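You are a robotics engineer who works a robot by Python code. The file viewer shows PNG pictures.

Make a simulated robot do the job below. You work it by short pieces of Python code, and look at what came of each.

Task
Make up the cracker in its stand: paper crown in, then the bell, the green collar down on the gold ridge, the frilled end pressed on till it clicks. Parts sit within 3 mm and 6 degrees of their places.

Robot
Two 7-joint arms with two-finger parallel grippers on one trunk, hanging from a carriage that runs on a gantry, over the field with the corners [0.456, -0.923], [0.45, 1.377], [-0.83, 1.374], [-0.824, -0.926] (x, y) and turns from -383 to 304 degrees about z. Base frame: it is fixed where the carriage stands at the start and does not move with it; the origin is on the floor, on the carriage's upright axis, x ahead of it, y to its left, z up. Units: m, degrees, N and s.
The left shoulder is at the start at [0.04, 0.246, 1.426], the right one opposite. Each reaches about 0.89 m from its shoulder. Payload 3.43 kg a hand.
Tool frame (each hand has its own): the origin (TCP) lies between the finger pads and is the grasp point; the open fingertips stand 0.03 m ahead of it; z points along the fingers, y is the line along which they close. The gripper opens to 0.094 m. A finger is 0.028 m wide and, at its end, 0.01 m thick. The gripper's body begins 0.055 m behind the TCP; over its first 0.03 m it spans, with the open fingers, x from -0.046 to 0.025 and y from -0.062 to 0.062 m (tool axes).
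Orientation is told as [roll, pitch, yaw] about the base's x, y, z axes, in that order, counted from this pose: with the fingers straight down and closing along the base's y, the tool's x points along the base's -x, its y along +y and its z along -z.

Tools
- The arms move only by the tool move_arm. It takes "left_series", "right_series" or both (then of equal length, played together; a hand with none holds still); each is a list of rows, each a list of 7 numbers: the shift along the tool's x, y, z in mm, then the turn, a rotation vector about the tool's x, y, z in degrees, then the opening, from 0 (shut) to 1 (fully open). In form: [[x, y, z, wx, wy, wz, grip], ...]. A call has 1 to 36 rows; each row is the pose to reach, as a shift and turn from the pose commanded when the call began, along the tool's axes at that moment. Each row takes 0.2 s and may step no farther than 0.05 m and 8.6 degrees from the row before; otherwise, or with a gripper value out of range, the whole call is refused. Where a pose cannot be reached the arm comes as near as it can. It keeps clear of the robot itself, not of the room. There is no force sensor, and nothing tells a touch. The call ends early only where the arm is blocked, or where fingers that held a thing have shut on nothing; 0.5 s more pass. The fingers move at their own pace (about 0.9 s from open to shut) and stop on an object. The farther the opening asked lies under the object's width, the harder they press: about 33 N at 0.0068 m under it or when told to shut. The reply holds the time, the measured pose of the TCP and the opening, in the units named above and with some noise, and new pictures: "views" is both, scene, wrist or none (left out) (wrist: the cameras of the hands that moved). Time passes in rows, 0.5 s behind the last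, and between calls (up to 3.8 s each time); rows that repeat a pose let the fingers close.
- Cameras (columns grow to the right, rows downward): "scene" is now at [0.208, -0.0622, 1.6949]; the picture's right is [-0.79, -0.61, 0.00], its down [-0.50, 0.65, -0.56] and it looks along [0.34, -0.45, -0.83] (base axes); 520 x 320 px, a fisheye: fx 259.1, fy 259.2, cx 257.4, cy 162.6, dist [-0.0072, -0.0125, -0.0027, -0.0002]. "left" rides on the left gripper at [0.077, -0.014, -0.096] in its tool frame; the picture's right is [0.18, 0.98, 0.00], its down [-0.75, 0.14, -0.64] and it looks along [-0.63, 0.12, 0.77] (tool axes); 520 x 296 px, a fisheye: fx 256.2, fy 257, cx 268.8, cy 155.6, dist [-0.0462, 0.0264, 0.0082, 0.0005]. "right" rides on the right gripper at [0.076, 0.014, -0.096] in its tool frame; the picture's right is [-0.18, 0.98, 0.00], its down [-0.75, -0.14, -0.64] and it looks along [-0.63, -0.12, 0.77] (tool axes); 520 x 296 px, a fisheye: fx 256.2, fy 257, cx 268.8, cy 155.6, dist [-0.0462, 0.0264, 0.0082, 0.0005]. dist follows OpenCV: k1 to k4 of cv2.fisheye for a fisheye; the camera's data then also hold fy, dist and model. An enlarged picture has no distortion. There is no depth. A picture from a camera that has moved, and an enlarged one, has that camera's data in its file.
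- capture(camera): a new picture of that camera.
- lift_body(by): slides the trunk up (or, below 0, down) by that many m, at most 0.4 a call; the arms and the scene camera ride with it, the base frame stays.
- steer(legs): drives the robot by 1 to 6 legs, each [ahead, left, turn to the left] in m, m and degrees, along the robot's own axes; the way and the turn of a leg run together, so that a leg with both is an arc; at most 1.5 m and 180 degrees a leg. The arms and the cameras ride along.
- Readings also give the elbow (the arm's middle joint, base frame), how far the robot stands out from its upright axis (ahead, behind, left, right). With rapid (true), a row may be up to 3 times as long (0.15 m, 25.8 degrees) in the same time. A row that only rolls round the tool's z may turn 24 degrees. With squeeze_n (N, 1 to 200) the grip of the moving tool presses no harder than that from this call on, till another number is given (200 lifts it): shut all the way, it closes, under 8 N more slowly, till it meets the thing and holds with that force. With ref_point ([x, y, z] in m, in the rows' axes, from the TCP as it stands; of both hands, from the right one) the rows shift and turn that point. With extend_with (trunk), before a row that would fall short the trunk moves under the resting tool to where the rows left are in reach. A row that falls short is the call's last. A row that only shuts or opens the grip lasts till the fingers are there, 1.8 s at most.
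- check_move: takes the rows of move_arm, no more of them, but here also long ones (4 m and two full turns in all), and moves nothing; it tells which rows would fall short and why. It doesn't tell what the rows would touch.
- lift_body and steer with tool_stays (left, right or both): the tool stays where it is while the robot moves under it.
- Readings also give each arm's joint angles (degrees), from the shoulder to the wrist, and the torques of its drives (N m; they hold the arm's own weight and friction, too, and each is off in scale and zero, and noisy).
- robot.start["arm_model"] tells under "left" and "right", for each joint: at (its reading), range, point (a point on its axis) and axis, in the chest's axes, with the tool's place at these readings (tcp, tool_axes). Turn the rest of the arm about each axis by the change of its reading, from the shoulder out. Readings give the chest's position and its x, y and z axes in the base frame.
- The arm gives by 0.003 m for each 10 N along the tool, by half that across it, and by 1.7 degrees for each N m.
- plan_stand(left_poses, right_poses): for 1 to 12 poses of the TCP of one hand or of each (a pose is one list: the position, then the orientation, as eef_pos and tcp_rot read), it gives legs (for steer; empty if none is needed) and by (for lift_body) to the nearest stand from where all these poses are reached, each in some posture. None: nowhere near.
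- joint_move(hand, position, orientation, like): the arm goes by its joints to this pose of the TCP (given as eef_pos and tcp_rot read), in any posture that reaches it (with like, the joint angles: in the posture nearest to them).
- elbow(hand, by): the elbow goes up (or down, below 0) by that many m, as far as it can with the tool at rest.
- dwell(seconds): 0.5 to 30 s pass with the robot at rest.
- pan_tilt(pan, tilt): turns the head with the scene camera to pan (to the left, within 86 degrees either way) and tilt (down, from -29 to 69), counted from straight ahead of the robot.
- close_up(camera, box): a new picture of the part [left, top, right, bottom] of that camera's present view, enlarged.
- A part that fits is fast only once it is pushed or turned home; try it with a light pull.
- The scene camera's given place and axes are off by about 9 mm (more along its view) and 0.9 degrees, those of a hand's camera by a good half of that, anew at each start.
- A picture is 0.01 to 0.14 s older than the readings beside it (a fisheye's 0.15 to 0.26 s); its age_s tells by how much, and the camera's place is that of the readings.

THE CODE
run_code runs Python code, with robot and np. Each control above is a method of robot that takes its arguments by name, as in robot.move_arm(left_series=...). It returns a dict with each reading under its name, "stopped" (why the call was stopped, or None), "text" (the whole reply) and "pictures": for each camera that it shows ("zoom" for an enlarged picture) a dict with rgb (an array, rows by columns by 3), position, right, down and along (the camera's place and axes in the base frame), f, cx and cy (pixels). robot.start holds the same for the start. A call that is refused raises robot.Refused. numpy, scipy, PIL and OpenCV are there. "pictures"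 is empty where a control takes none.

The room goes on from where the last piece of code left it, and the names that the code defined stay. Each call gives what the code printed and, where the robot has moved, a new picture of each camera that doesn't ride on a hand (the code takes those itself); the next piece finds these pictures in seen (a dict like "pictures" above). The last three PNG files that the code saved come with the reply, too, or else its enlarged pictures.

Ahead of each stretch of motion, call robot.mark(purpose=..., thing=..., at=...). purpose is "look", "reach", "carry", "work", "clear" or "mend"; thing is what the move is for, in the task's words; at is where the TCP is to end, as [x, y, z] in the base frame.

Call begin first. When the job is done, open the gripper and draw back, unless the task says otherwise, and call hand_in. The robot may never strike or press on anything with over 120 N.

Request:
begin()

```text
The code runs in /workdir/runs/start0.
t: 0.0
left_eef_pos: [0.536, -0.0641, 1.1218]
left_tcp_rot: [-0.1, 0.0, 0.1]
left_grip_width: 0.0941
left_joint angles: [37.6, -18.1, -31.2, 73.7, 14.3, -115.2, 22.2]
left_joint torques: [17.25, -8.43, 0.66, 8.92, 0.02, 0.11, -0.07]
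left_elbow: [0.254, 0.1238, 1.1902]
right_eef_pos: [0.3582, -0.4917, 1.125]
right_tcp_rot: [0.0, 0.0, 0.0]
right_grip_width: 0.0939
right_joint angles: [-23.5, 104.6, 6.1, 113.4, -68.3, 5.3, 118.2]
right_joint torques: [9.81, 15.76, 10.32, -0.98, -0.03, 0.08, 0.07]
right_elbow: [0.102, -0.5708, 1.4957]
trunk travel left (down, up): [-0.659, 0.122]
robot x, y, heading: [-0.0008, -0.0001, 0.2]
stands out: [0.586, 0.094, 0.318, 0.649]
chest position: [0.0001, 0.0004, 1.4251]
chest axes: [[1.0, 0.0, 0.0], [0.0, 1.0, 0.0], [0.0, 0.0, 1.0]]
head pan, tilt: [-52.3, 55.6]
at 0 s; pictures: scene
```

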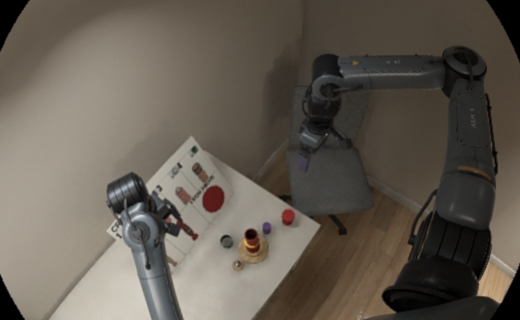

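```python
print(robot.start.keys())
print({k:v for k,v in robot.start.items() if k not in('pictures','text')})
p=robot.start['pictures']['scene']
print({k:v for k,v in p.items() if k!='rgb'})
r=robot.close_up(camera='scene',box=[205,195,315,285])
print({k:v for k,v in r['pictures']['zoom'].items() if k!='rgb'}, r['pictures']['zoom']['rgb'].shape)
z1=r['pictures']['zoom']
r=robot.close_up(camera='scene',box=[100,125,260,285])
z2=r['pictures']['zoom']
```

```text
dict_keys(['stopped', 'text', 't', 'left_eef_pos', 'left_tcp_rot', 'left_grip_width', 'left_joint angles', 'left_joint torques', 'left_elbow', 'right_eef_pos', 'right_tcp_rot', 'right_grip_width', 'right_joint angles', 'right_joint torques', 'right_elbow', 'trunk travel left (down, up)', 'robot x, y, heading', 'stands out', 'chest position', 'chest axes', 'head pan, tilt', 'pictures', 'arm_model'])
{'stopped': None, 't': 0.0, 'left_eef_pos': [0.536, -0.0641, 1.1218], 'left_tcp_rot': [-0.1, 0.0, 0.1], 'left_grip_width': 0.0941, 'left_joint angles': [37.6, -18.1, -31.2, 73.7, 14.3, -115.2, 22.2], 'left_joint torques': [17.25, -8.43, 0.66, 8.92, 0.02, 0.11, -0.07], 'left_elbow': [0.254, 0.1238, 1.1902], 'right_eef_pos': [0.3582, -0.4917, 1.125], 'right_tcp_rot': [0.0, 0.0, 0.0], 'right_grip_width': 0.0939, 'right_joint angles': [-23.5, 104.6, 6.1, 113.4, -68.3, 5.3, 118.2], 'right_joint torques': [9.81, 15.76, 10.32, -0.98, -0.03, 0.08, 0.07], 'right_elbow': [0.102, -0.5708, 1.4957], 'trunk travel left (down, up)': [-0.659, 0.122], 'robot x, y, heading': [-0.0008, -0.0001, 0.2], 'stands out': [0.586, 0.094, 0.318, 0.649], 'chest position': [0.0001, 0.0004, 1.4251], 'chest axes': [[1.0, 0.0, 0.0], [0.0, 1.0, 0.0], [0.0, 0.0, 1.0]], 'head pan, tilt': [-52.3, 55.6], 'arm_model': {'left': {'at': [37.58, -18.13, -31.23,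 73.7, 14.35, -115.15, 22.17], 'range': [[-66.0, 170.0], [-23.0, 147.0], [-147.0, 147.0], [2.0, 144.0], [-84.0, 84.0], [-115.0, 115.0], [-172.0, 172.0]], 'point': [[0.04, 0.1732, 0.0], [0.04, 0.2462, 0.0], [0.0989, 0.2145, -0.0765], [0.2545, 0.1253, -0.2349], [0.4702, -0.0383, -0.1466], [0.5357, -0.065, -0.1134], [0.5357, -0.065, -0.1684]], 'axis': [[0.0, -1.0, 0.0], [0.7926, 0.0, 0.6098], [-0.5795, 0.3112, 0.7532], [-0.5732, -0.8126, -0.1053], [-0.3937, 0.1604, 0.9051], [-0.3773, -0.9261, 0.0], [-0.0001, 0.0001, 1.0]], 'slides': [False, False, False, False, False, False, False], 'tcp': [0.5357, -0.065, -0.3034], 'tool_axes': [[-1.0, 0.0, -0.0001], [0.0, 1.0, -0.0001], [0.0001, -0.0001, -1.0]]}, 'right': {'at': [-23.45, 104.58, 6.11, 113.37, -68.31, 5.3, 118.2], 'range': [[-66.0, 170.0], [-23.0, 147.0], [-147.0, 147.0], [2.0, 144.0], [-84.0, 84.0], [-115.0, 115.0], [-172.0, 172.0]], 'point': [[0.04, -0.1732, 0.0], [0.04, -0.2462, 0.0], [0.0502, -0.3445, 0.0235], [0.1038, -0.5732, 0.0688], [0.3548, -0.4851, -0.0325], [0.3582, -0.4914, -0.1103], [0.3582, -0.4914, -0.1653]], 'axis': [[0.0, -1.0, 0.0], [-0.9174, 0.0, 0.398], [0.1002, -0.9678, 0.2309], [0.2854, 0.2503, 0.9251], [0.4701, -0.8778, 0.0925], [0.8815, 0.4721, -0.0002], [-0.0001, -0.0002, -1.0]], 'slides': [False, False, False, False, False, False, False], 'tcp': [0.3582, -0.4915, -0.3003], 'tool_axes': [[-1.0, 0.0005, 0.0001], [0.0005, 1.0, -0.0002], [-0.0001, -0.0002, -1.0]]}}}
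{'position': array([ 0.208 , -0.0622,  1.6949]), 'right': array([-0.7915, -0.6112,  0.    ]), 'down': array([-0.5046,  0.6534, -0.5643]), 'along': array([ 0.3449, -0.4466, -0.8256]), 'f': 259.1, 'cx': 257.4, 'cy': 162.6, 'fy': 259.2, 'dist': array([-0.0072, -0.0125, -0.0027, -0.0002]), 'model': 'fisheye', 'age_s': 0.206}
{'position': array([ 0.208 , -0.0622,  1.6949]), 'right': array([-0.7915, -0.6112,  0.    ]), 'down': array([-0.5046,  0.6534, -0.5643]), 'along': array([ 0.3449, -0.4466, -0.8256]), 'f': 1109.7, 'cx': 246.9, 'cy': -99.8, 'age_s': 0.206} (520, 520, 3)
at 0 s; pictures: 002_zoom.png, 003_zoom.png
```

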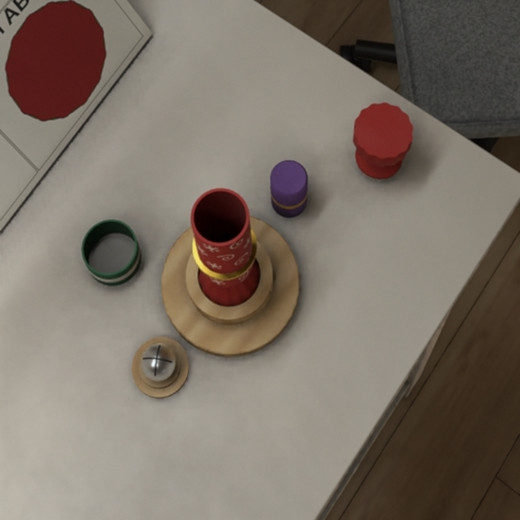

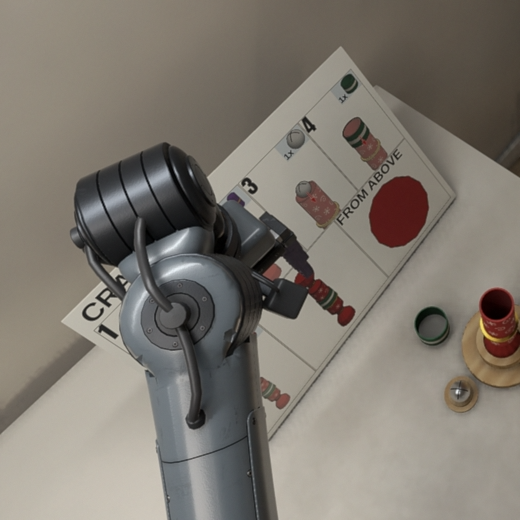

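```python
from PIL import Image
import cv2
def save(p,name,s=1):
    im=Image.fromarray(p['rgb'] if isinstance(p,dict) else p)
    if s!=1: im=im.resize((int(im.width*s),int(im.height*s)),Image.LANCZOS)
    im.save(name)
def info(p): return {k:v for k,v in p.items() if k!='rgb'}
L0=robot.capture(camera='left')['pictures']['left']
R0=robot.capture(camera='right')['pictures']['right']
save(L0,'l.png',2);save(R0,'r.png',2)
print(info(L0),info(R0))
```

```text
{'position': array([ 0.4577, -0.0799,  1.2184]), 'right': array([-0.1841,  0.9829,  0.002 ]), 'down': array([0.7542, 0.1399, 0.6416]), 'along': array([ 0.6303,  0.1197, -0.767 ]), 'f': 256.2, 'cx': 268.8, 'cy': 155.6, 'fy': 257.0, 'dist': array([-0.0462,  0.0264,  0.0082,  0.0005]), 'model': 'fisheye', 'age_s': 0.214} {'position': array([ 0.2818, -0.4786,  1.2217]), 'right': array([1.845e-01, 9.828e-01, 3.000e-04]), 'down': array([ 0.7537, -0.1417,  0.6418]), 'along': array([ 0.6308, -0.1182, -0.7669]), 'f': 256.2, 'cx': 268.8, 'cy': 155.6, 'fy': 257.0, 'dist': array([-0.0462,  0.0264,  0.0082,  0.0005]), 'model': 'fisheye', 'age_s': 0.2}
at 0 s; pictures: l.png, r.png
```

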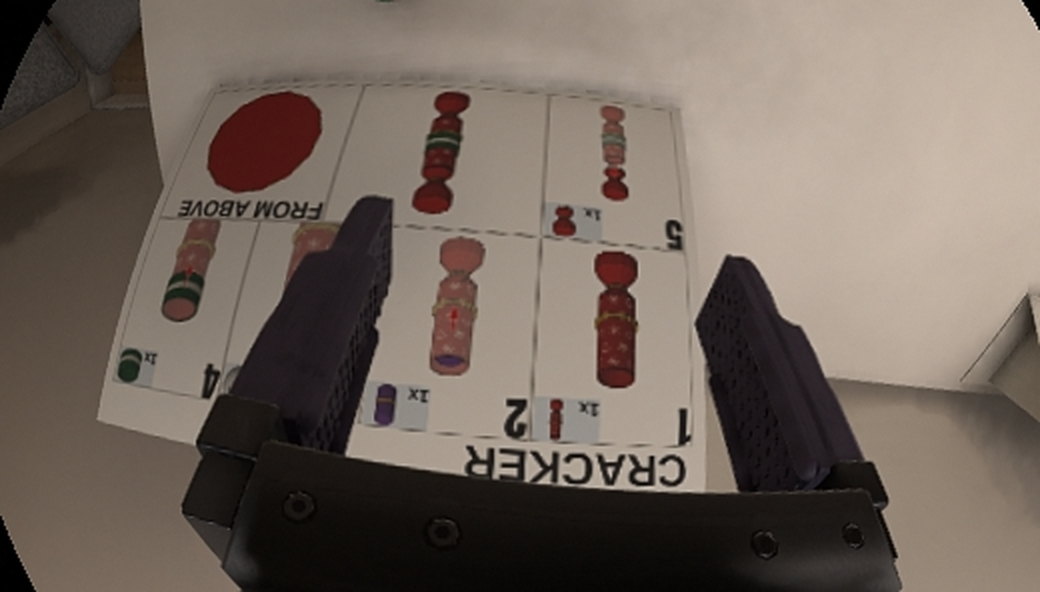

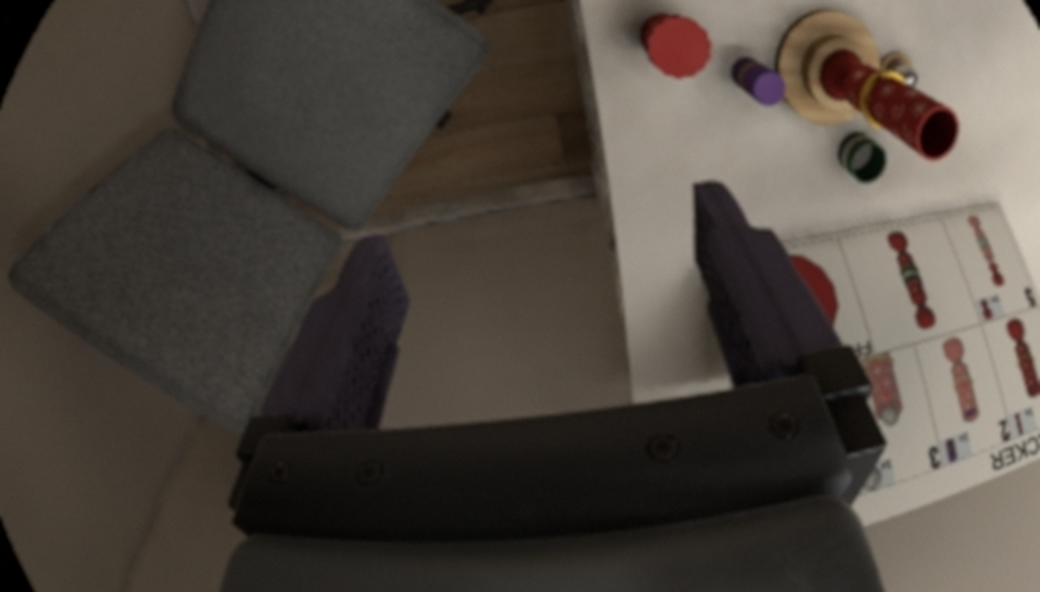

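```python
def zoom(cam,box):
    return robot.close_up(camera=cam,box=box)['pictures']['zoom']
a=zoom('left',[170,30,360,220]); Image.fromarray(a['rgb'][::-1,::-1]).resize((1040,1040),Image.LANCZOS).save('a.png')
b=zoom('left',[40,30,220,210]); Image.fromarray(b['rgb'][::-1,::-1]).resize((900,900),Image.LANCZOS).save('b.png')
zr=zoom('right',[310,0,490,110]); save(zr,'c.png',2); print(info(zr),zr['rgb'].shape)
```

```text
{'position': array([ 0.2818, -0.4786,  1.2217]), 'right': array([1.845e-01, 9.828e-01, 3.000e-04]), 'down': array([ 0.7537, -0.1417,  0.6418]), 'along': array([ 0.6308, -0.1182, -0.7669]), 'f': 400.2, 'cx': -66.0, 'cy': 501.4, 'age_s': 0.2} (520, 520, 3)
at 0 s; pictures: a.png, b.png, c.png
```

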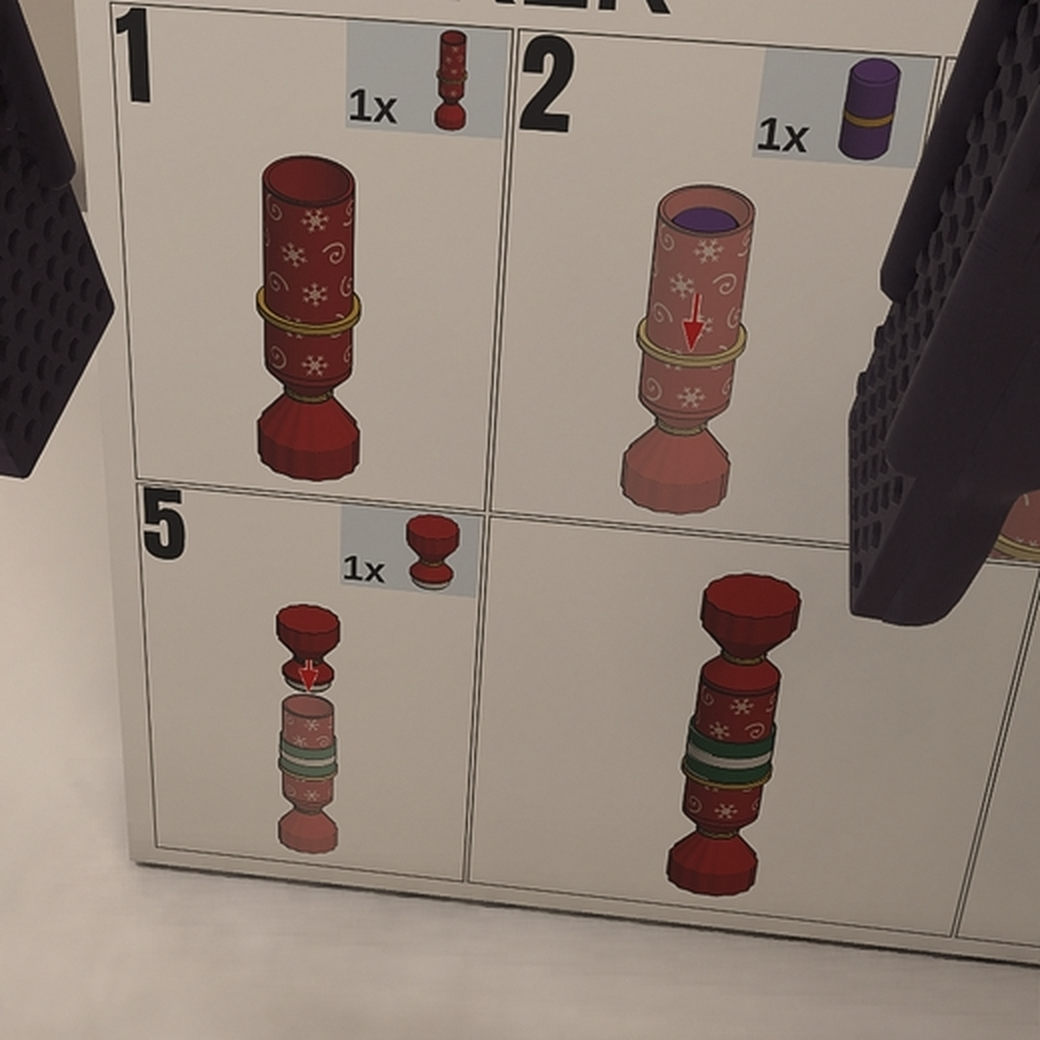

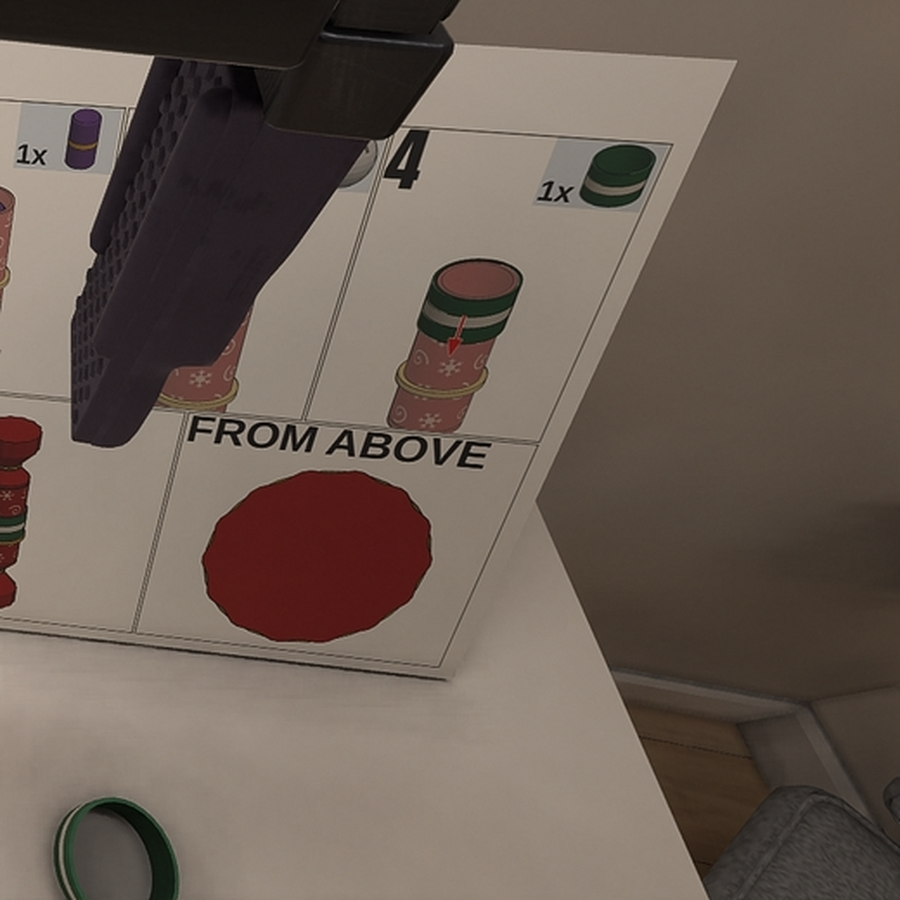

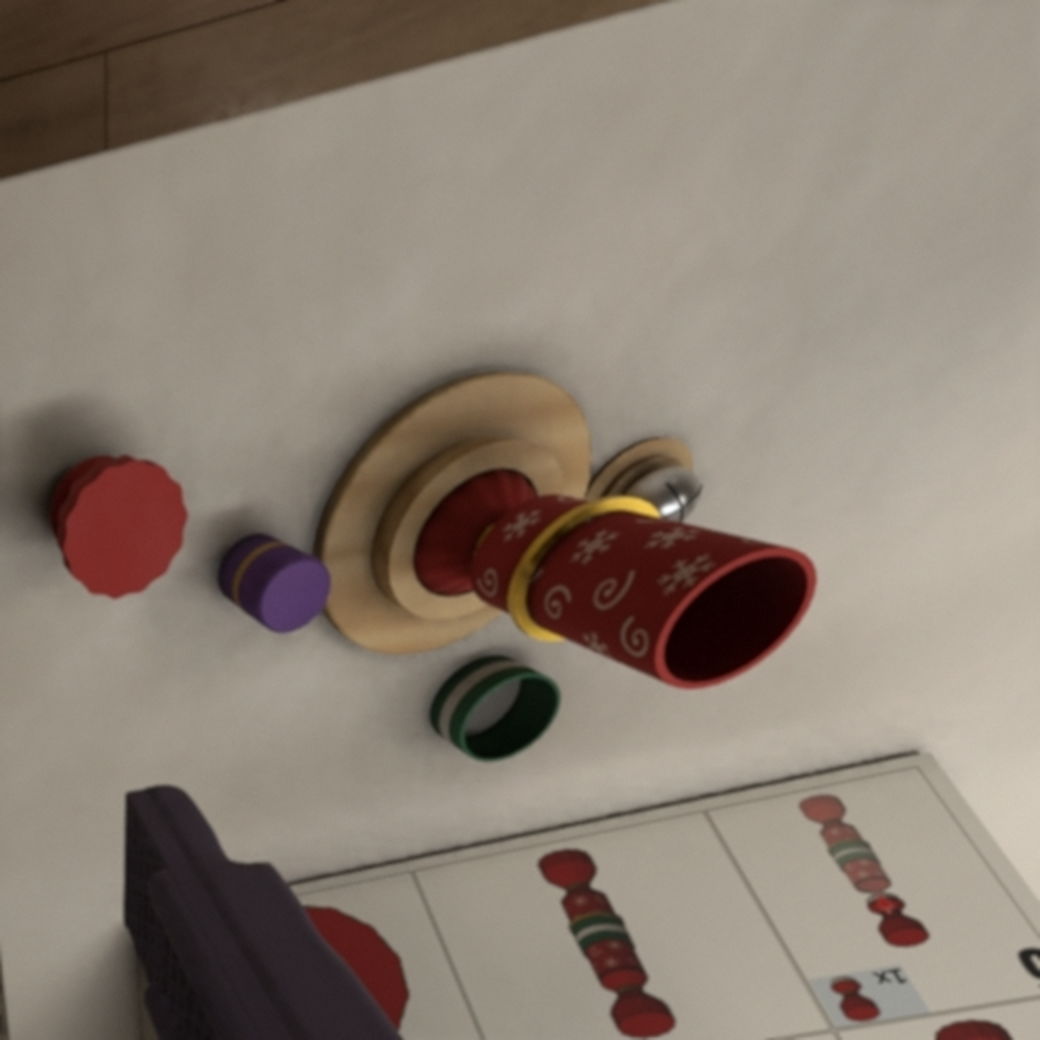

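```python
s1=zoom('scene',[215,220,275,280]); save(s1,'a.png',2)
s2=zoom('scene',[250,195,305,250]); save(s2,'b.png',2)
l1=zoom('left',[130,0,260,40]); save(l1,'c.png',2)
for p in (s1,s2,l1): print(info(p))
```

```text
{'position': array([ 0.208 , -0.0622,  1.6949]), 'right': array([-0.7915, -0.6112,  0.    ]), 'down': array([-0.5046,  0.6534, -0.5643]), 'along': array([ 0.3449, -0.4466, -0.8256]), 'f': 1939.8, 'cx': 361.3, 'cy': -436.7, 'age_s': 0.206}
{'position': array([ 0.208 , -0.0622,  1.6949]), 'right': array([-0.7915, -0.6112,  0.    ]), 'down': array([-0.5046,  0.6534, -0.5643]), 'along': array([ 0.3449, -0.4466, -0.8256]), 'f': 1939.8, 'cx': 100.8, 'cy': -206.7, 'age_s': 0.206}
{'position': array([ 0.4577, -0.0799,  1.2184]), 'right': array([-0.1841,  0.9829,  0.002 ]), 'down': array([0.7542, 0.1399, 0.6416]), 'along': array([ 0.6303,  0.1197, -0.767 ]), 'f': 758.3, 'cx': 548.1, 'cy': 751.1, 'age_s': 0.214}
at 0 s; pictures: a.png, b.png, c.png
```

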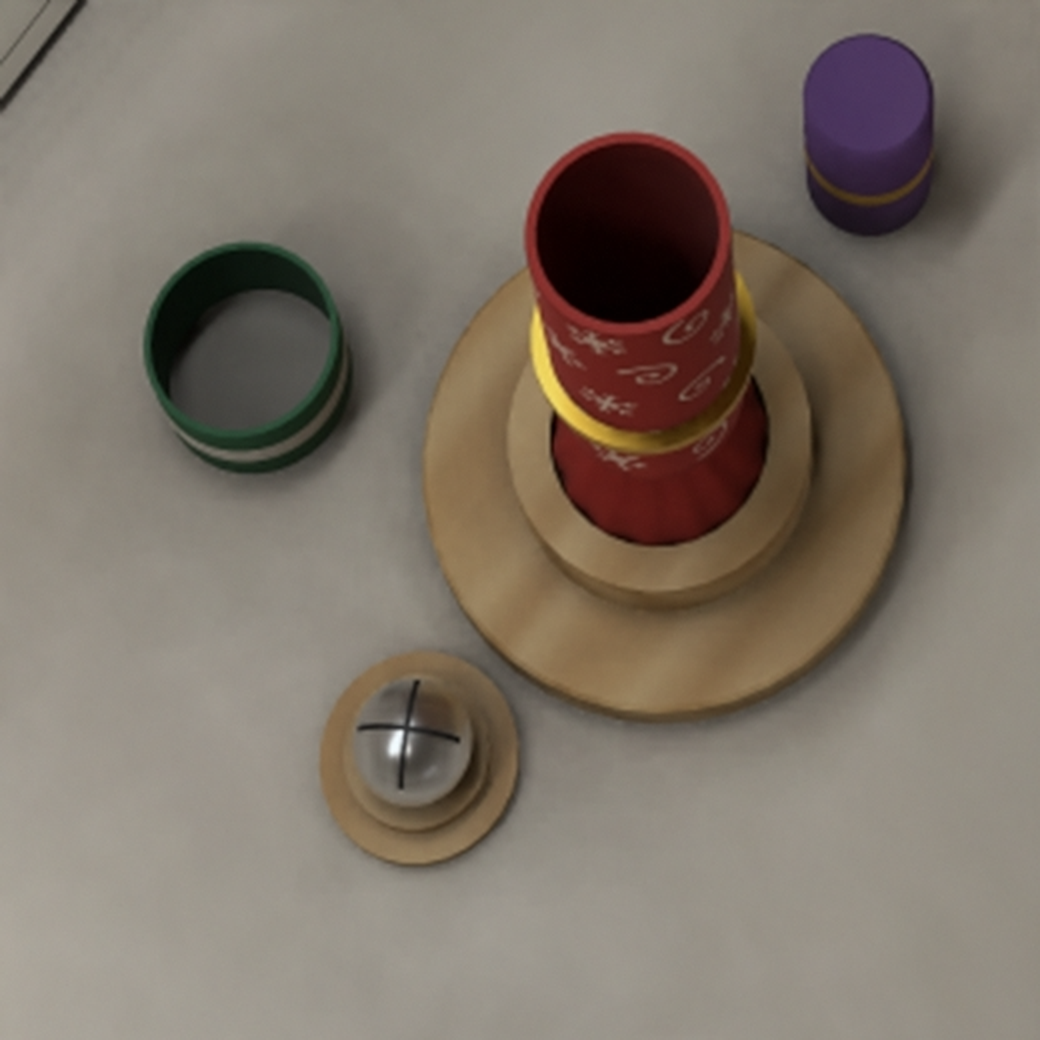

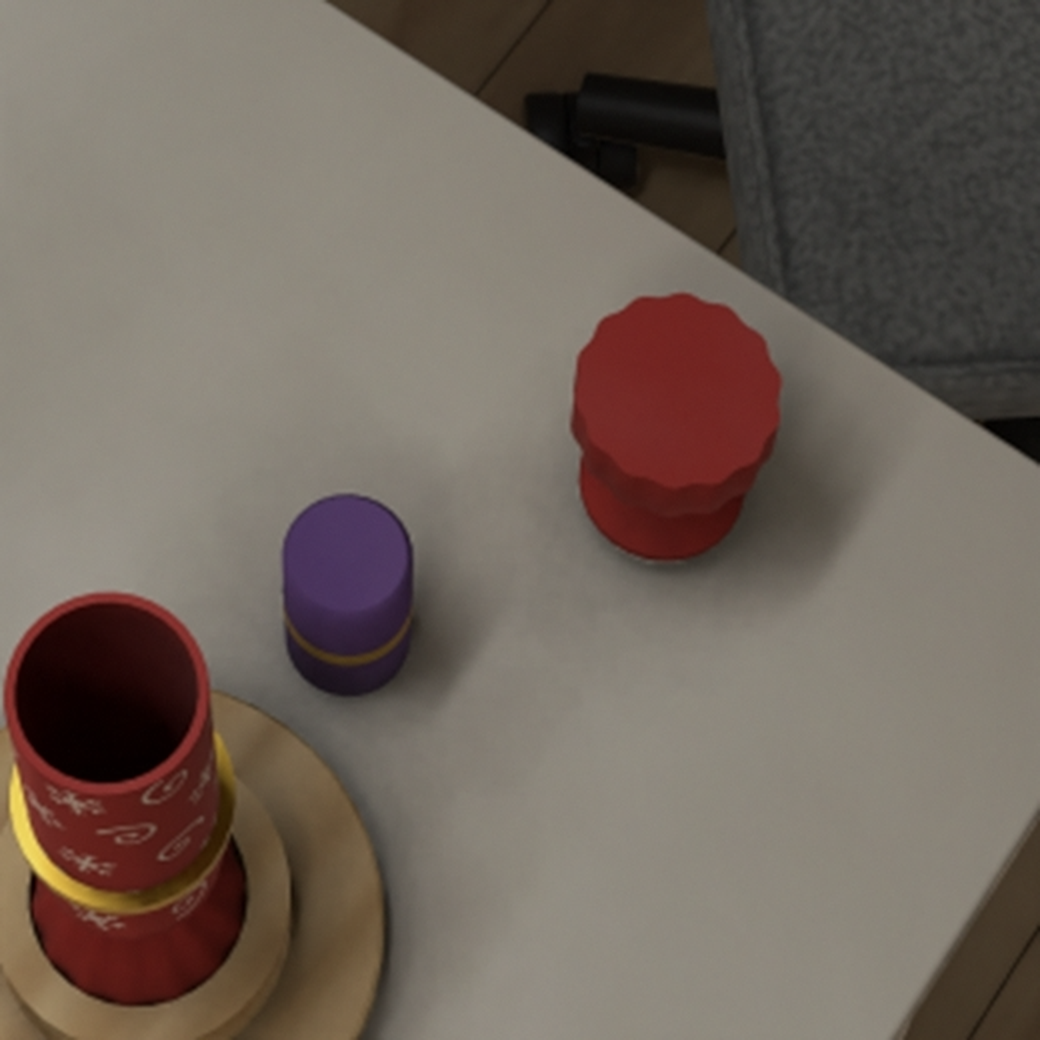

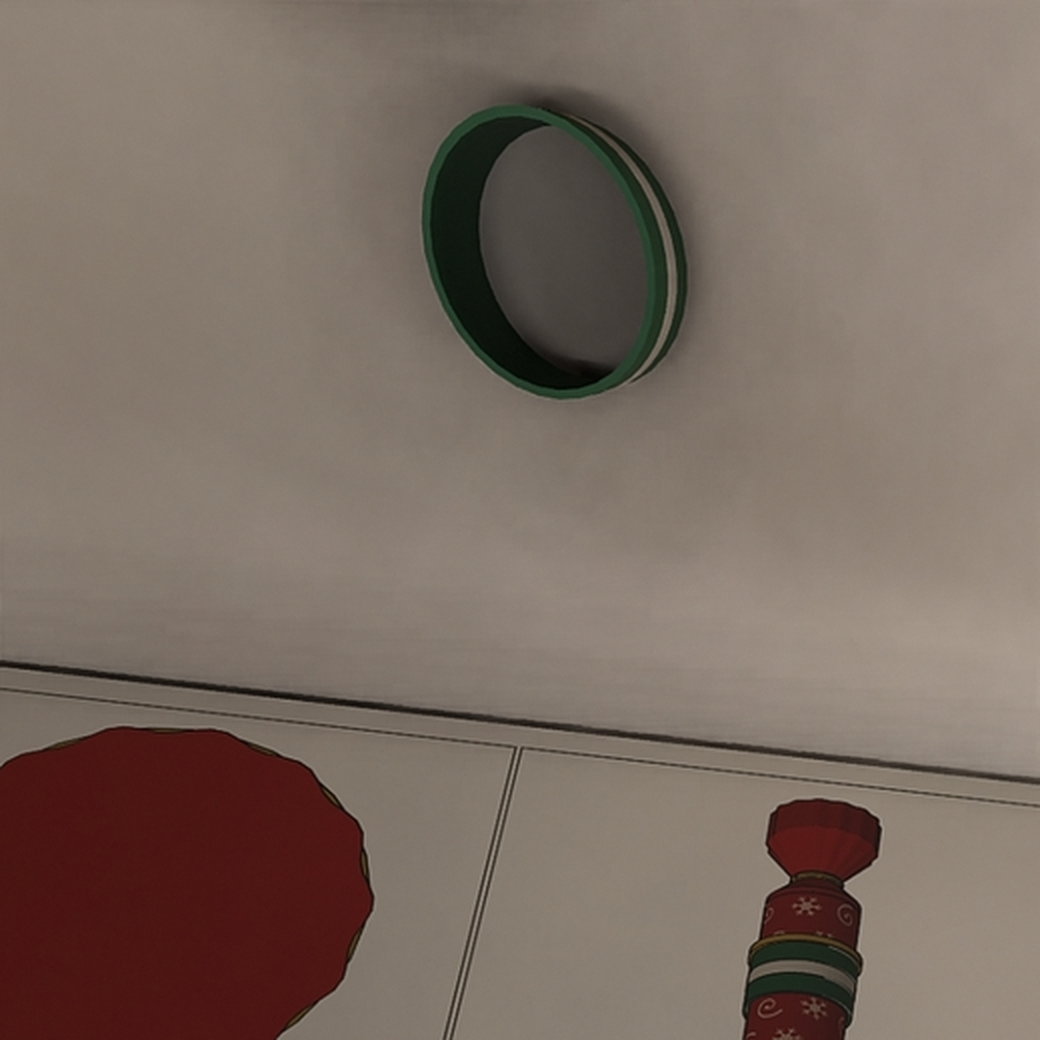

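```python
def ray(p,u,v):
    d=p['right']*(u-p['cx'])/p['f']+p['down']*(v-p['cy'])/p['f']+p['along']
    return np.array(p['position']),d/np.linalg.norm(d)
def proj(p,X):
    X=np.atleast_2d(X)-p['position']
    z=X@p['along']
    return np.stack([p['cx']+p['f']*(X@p['right'])/z,p['cy']+p['f']*(X@p['down'])/z],1)
def tri(obs,s=2):
    A=np.zeros((3,3));b=np.zeros(3);rs=[]
    for p,u,v in obs:
        o,d=ray(p,(u+.5)/s-.5,(v+.5)/s-.5);M=np.eye(3)-np.outer(d,d);A+=M;b+=M@o;rs.append((o,M))
    X=np.linalg.solve(A,b)
    return X.round(4),[round(float(np.linalg.norm(M@(X-o))),4) for o,M in rs]
def onz(p,u,v,z,s=2):
    o,d=ray(p,(u+.5)/s-.5,(v+.5)/s-.5);return o+d*(z-o[2])/d[2]
print('tube top',tri([(s1,630,233),(zr,736,616)]))
print('crown top',tri([(s1,868,93),(zr,293,593)]))
print('end top',tri([(s2,678,391),(zr,124,527)]))
print('collar top',tri([(s1,244,342),(zr,510,714)]),tri([(s1,244,342),(zr,510,714),(l1,539,252)]),tri([(zr,510,714),(l1,539,252)]))
print('bell',tri([(s1,413,740),(zr,666,494)]))
print('stand',tri([(s1,665,465),(zr,458,514)]))
zr1=zoom('right',[400,20,490,100]); save(zr1,'a.png',2)
zr2=zoom('right',[315,0,400,60]); save(zr2,'b.png',2)
l2=zoom('left',[60,0,320,10]); save(l2,'c.png',2)
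```

```text
tube top (array([ 0.3791, -0.2444,  0.9725]), [0.0099, 0.0099])
crown top (array([ 0.3803, -0.326 ,  0.8714]), [0.0105, 0.0105])
end top (array([ 0.3418, -0.396 ,  0.8844]), [0.0106, 0.0106])
collar top (array([ 0.4607, -0.2066,  0.845 ]), [0.0112, 0.0112]) (array([ 0.4723, -0.1973,  0.8253]), [0.0195, 0.0094, 0.0123]) (array([ 0.4826, -0.1898,  0.8222]), [0.0018, 0.0018])
bell (array([ 0.3804, -0.1659,  0.8347]), [0.0114, 0.0114])
stand (array([ 0.3743, -0.2439,  0.8285]), [0.011, 0.011])
at 0 s; pictures: a.png, b.png, c.png
```

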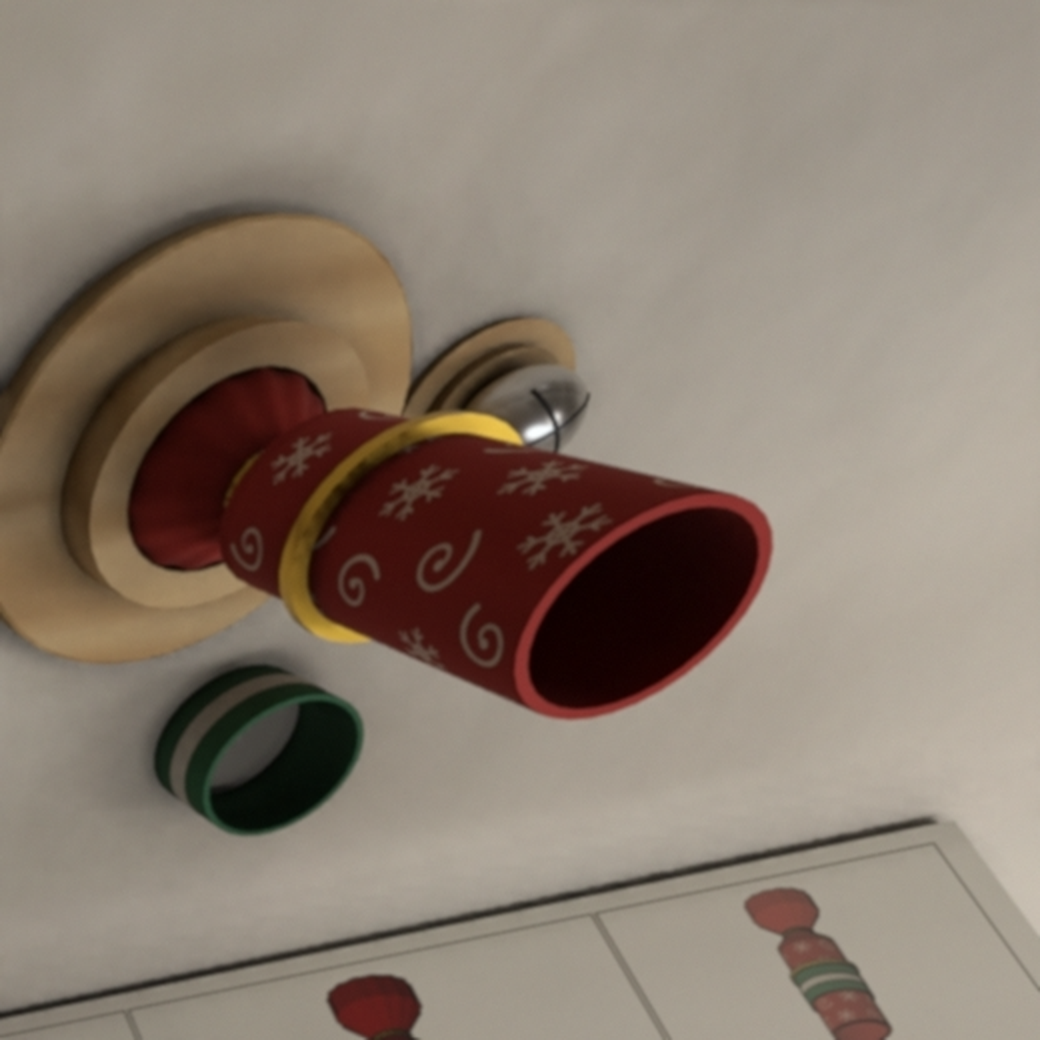

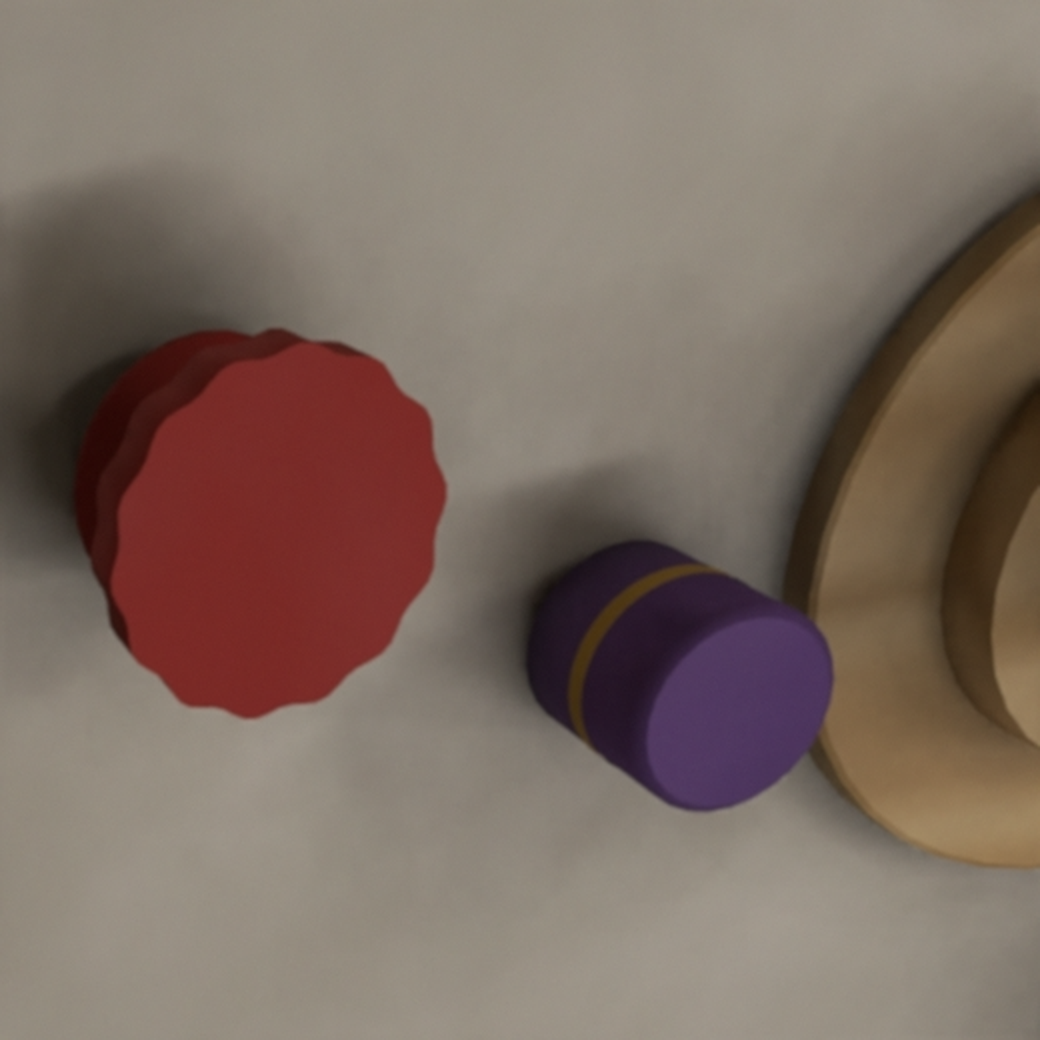

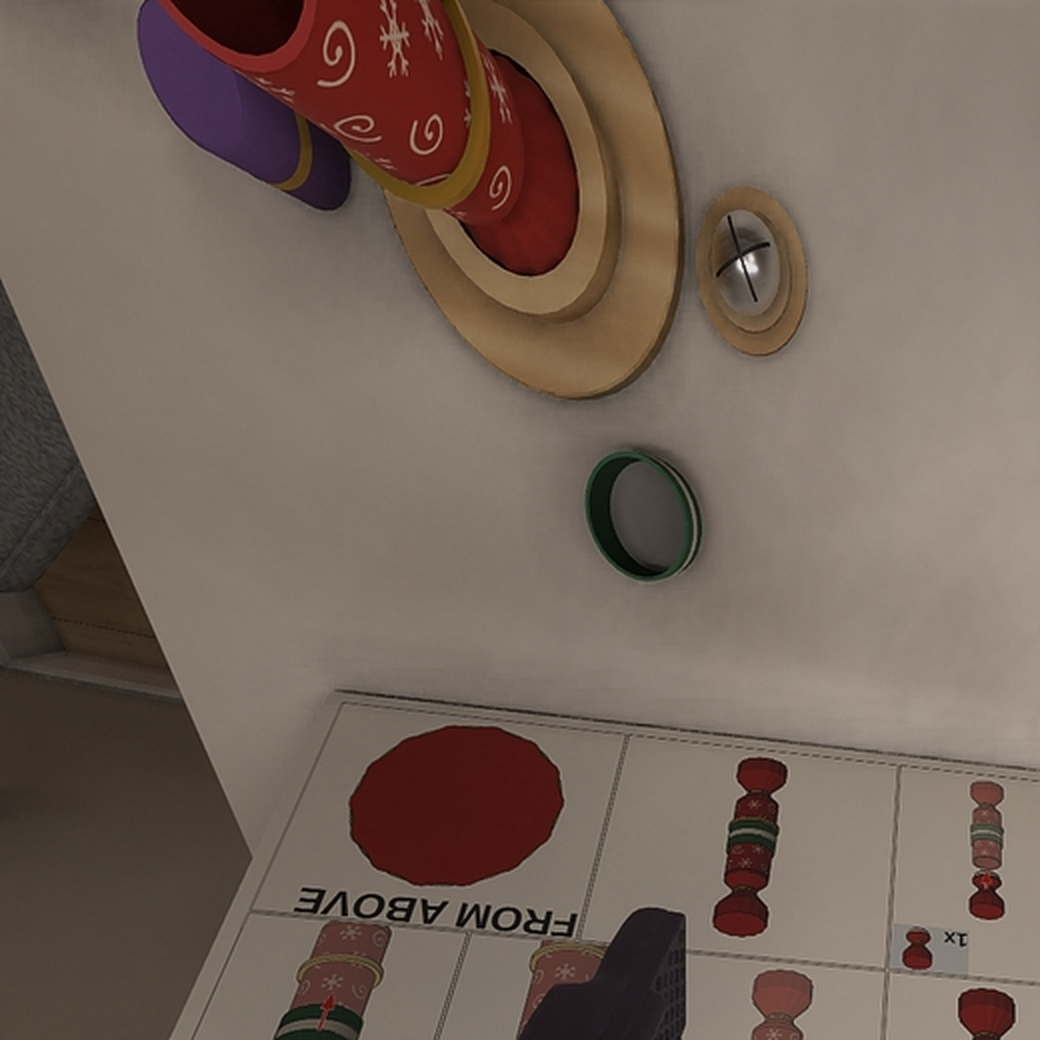

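```python
for i in range(3):
    r=robot.capture(camera='right'); print(r['text'][:400]); print(r['pictures']['right']['position'])
g1=zoom('scene',[280,95,360,175]); save(g1,'a.png',2)
g2=zoom('scene',[125,180,205,260]); save(g2,'b.png',2)
g3=zoom('right',[110,60,440,260]); save(g3,'c.png',2)
```

```text
taken
[ 0.2818 -0.4786  1.2217]
taken
[ 0.2818 -0.4786  1.2217]
taken
[ 0.2818 -0.4786  1.2217]
at 0 s; pictures: a.png, b.png, c.png
```

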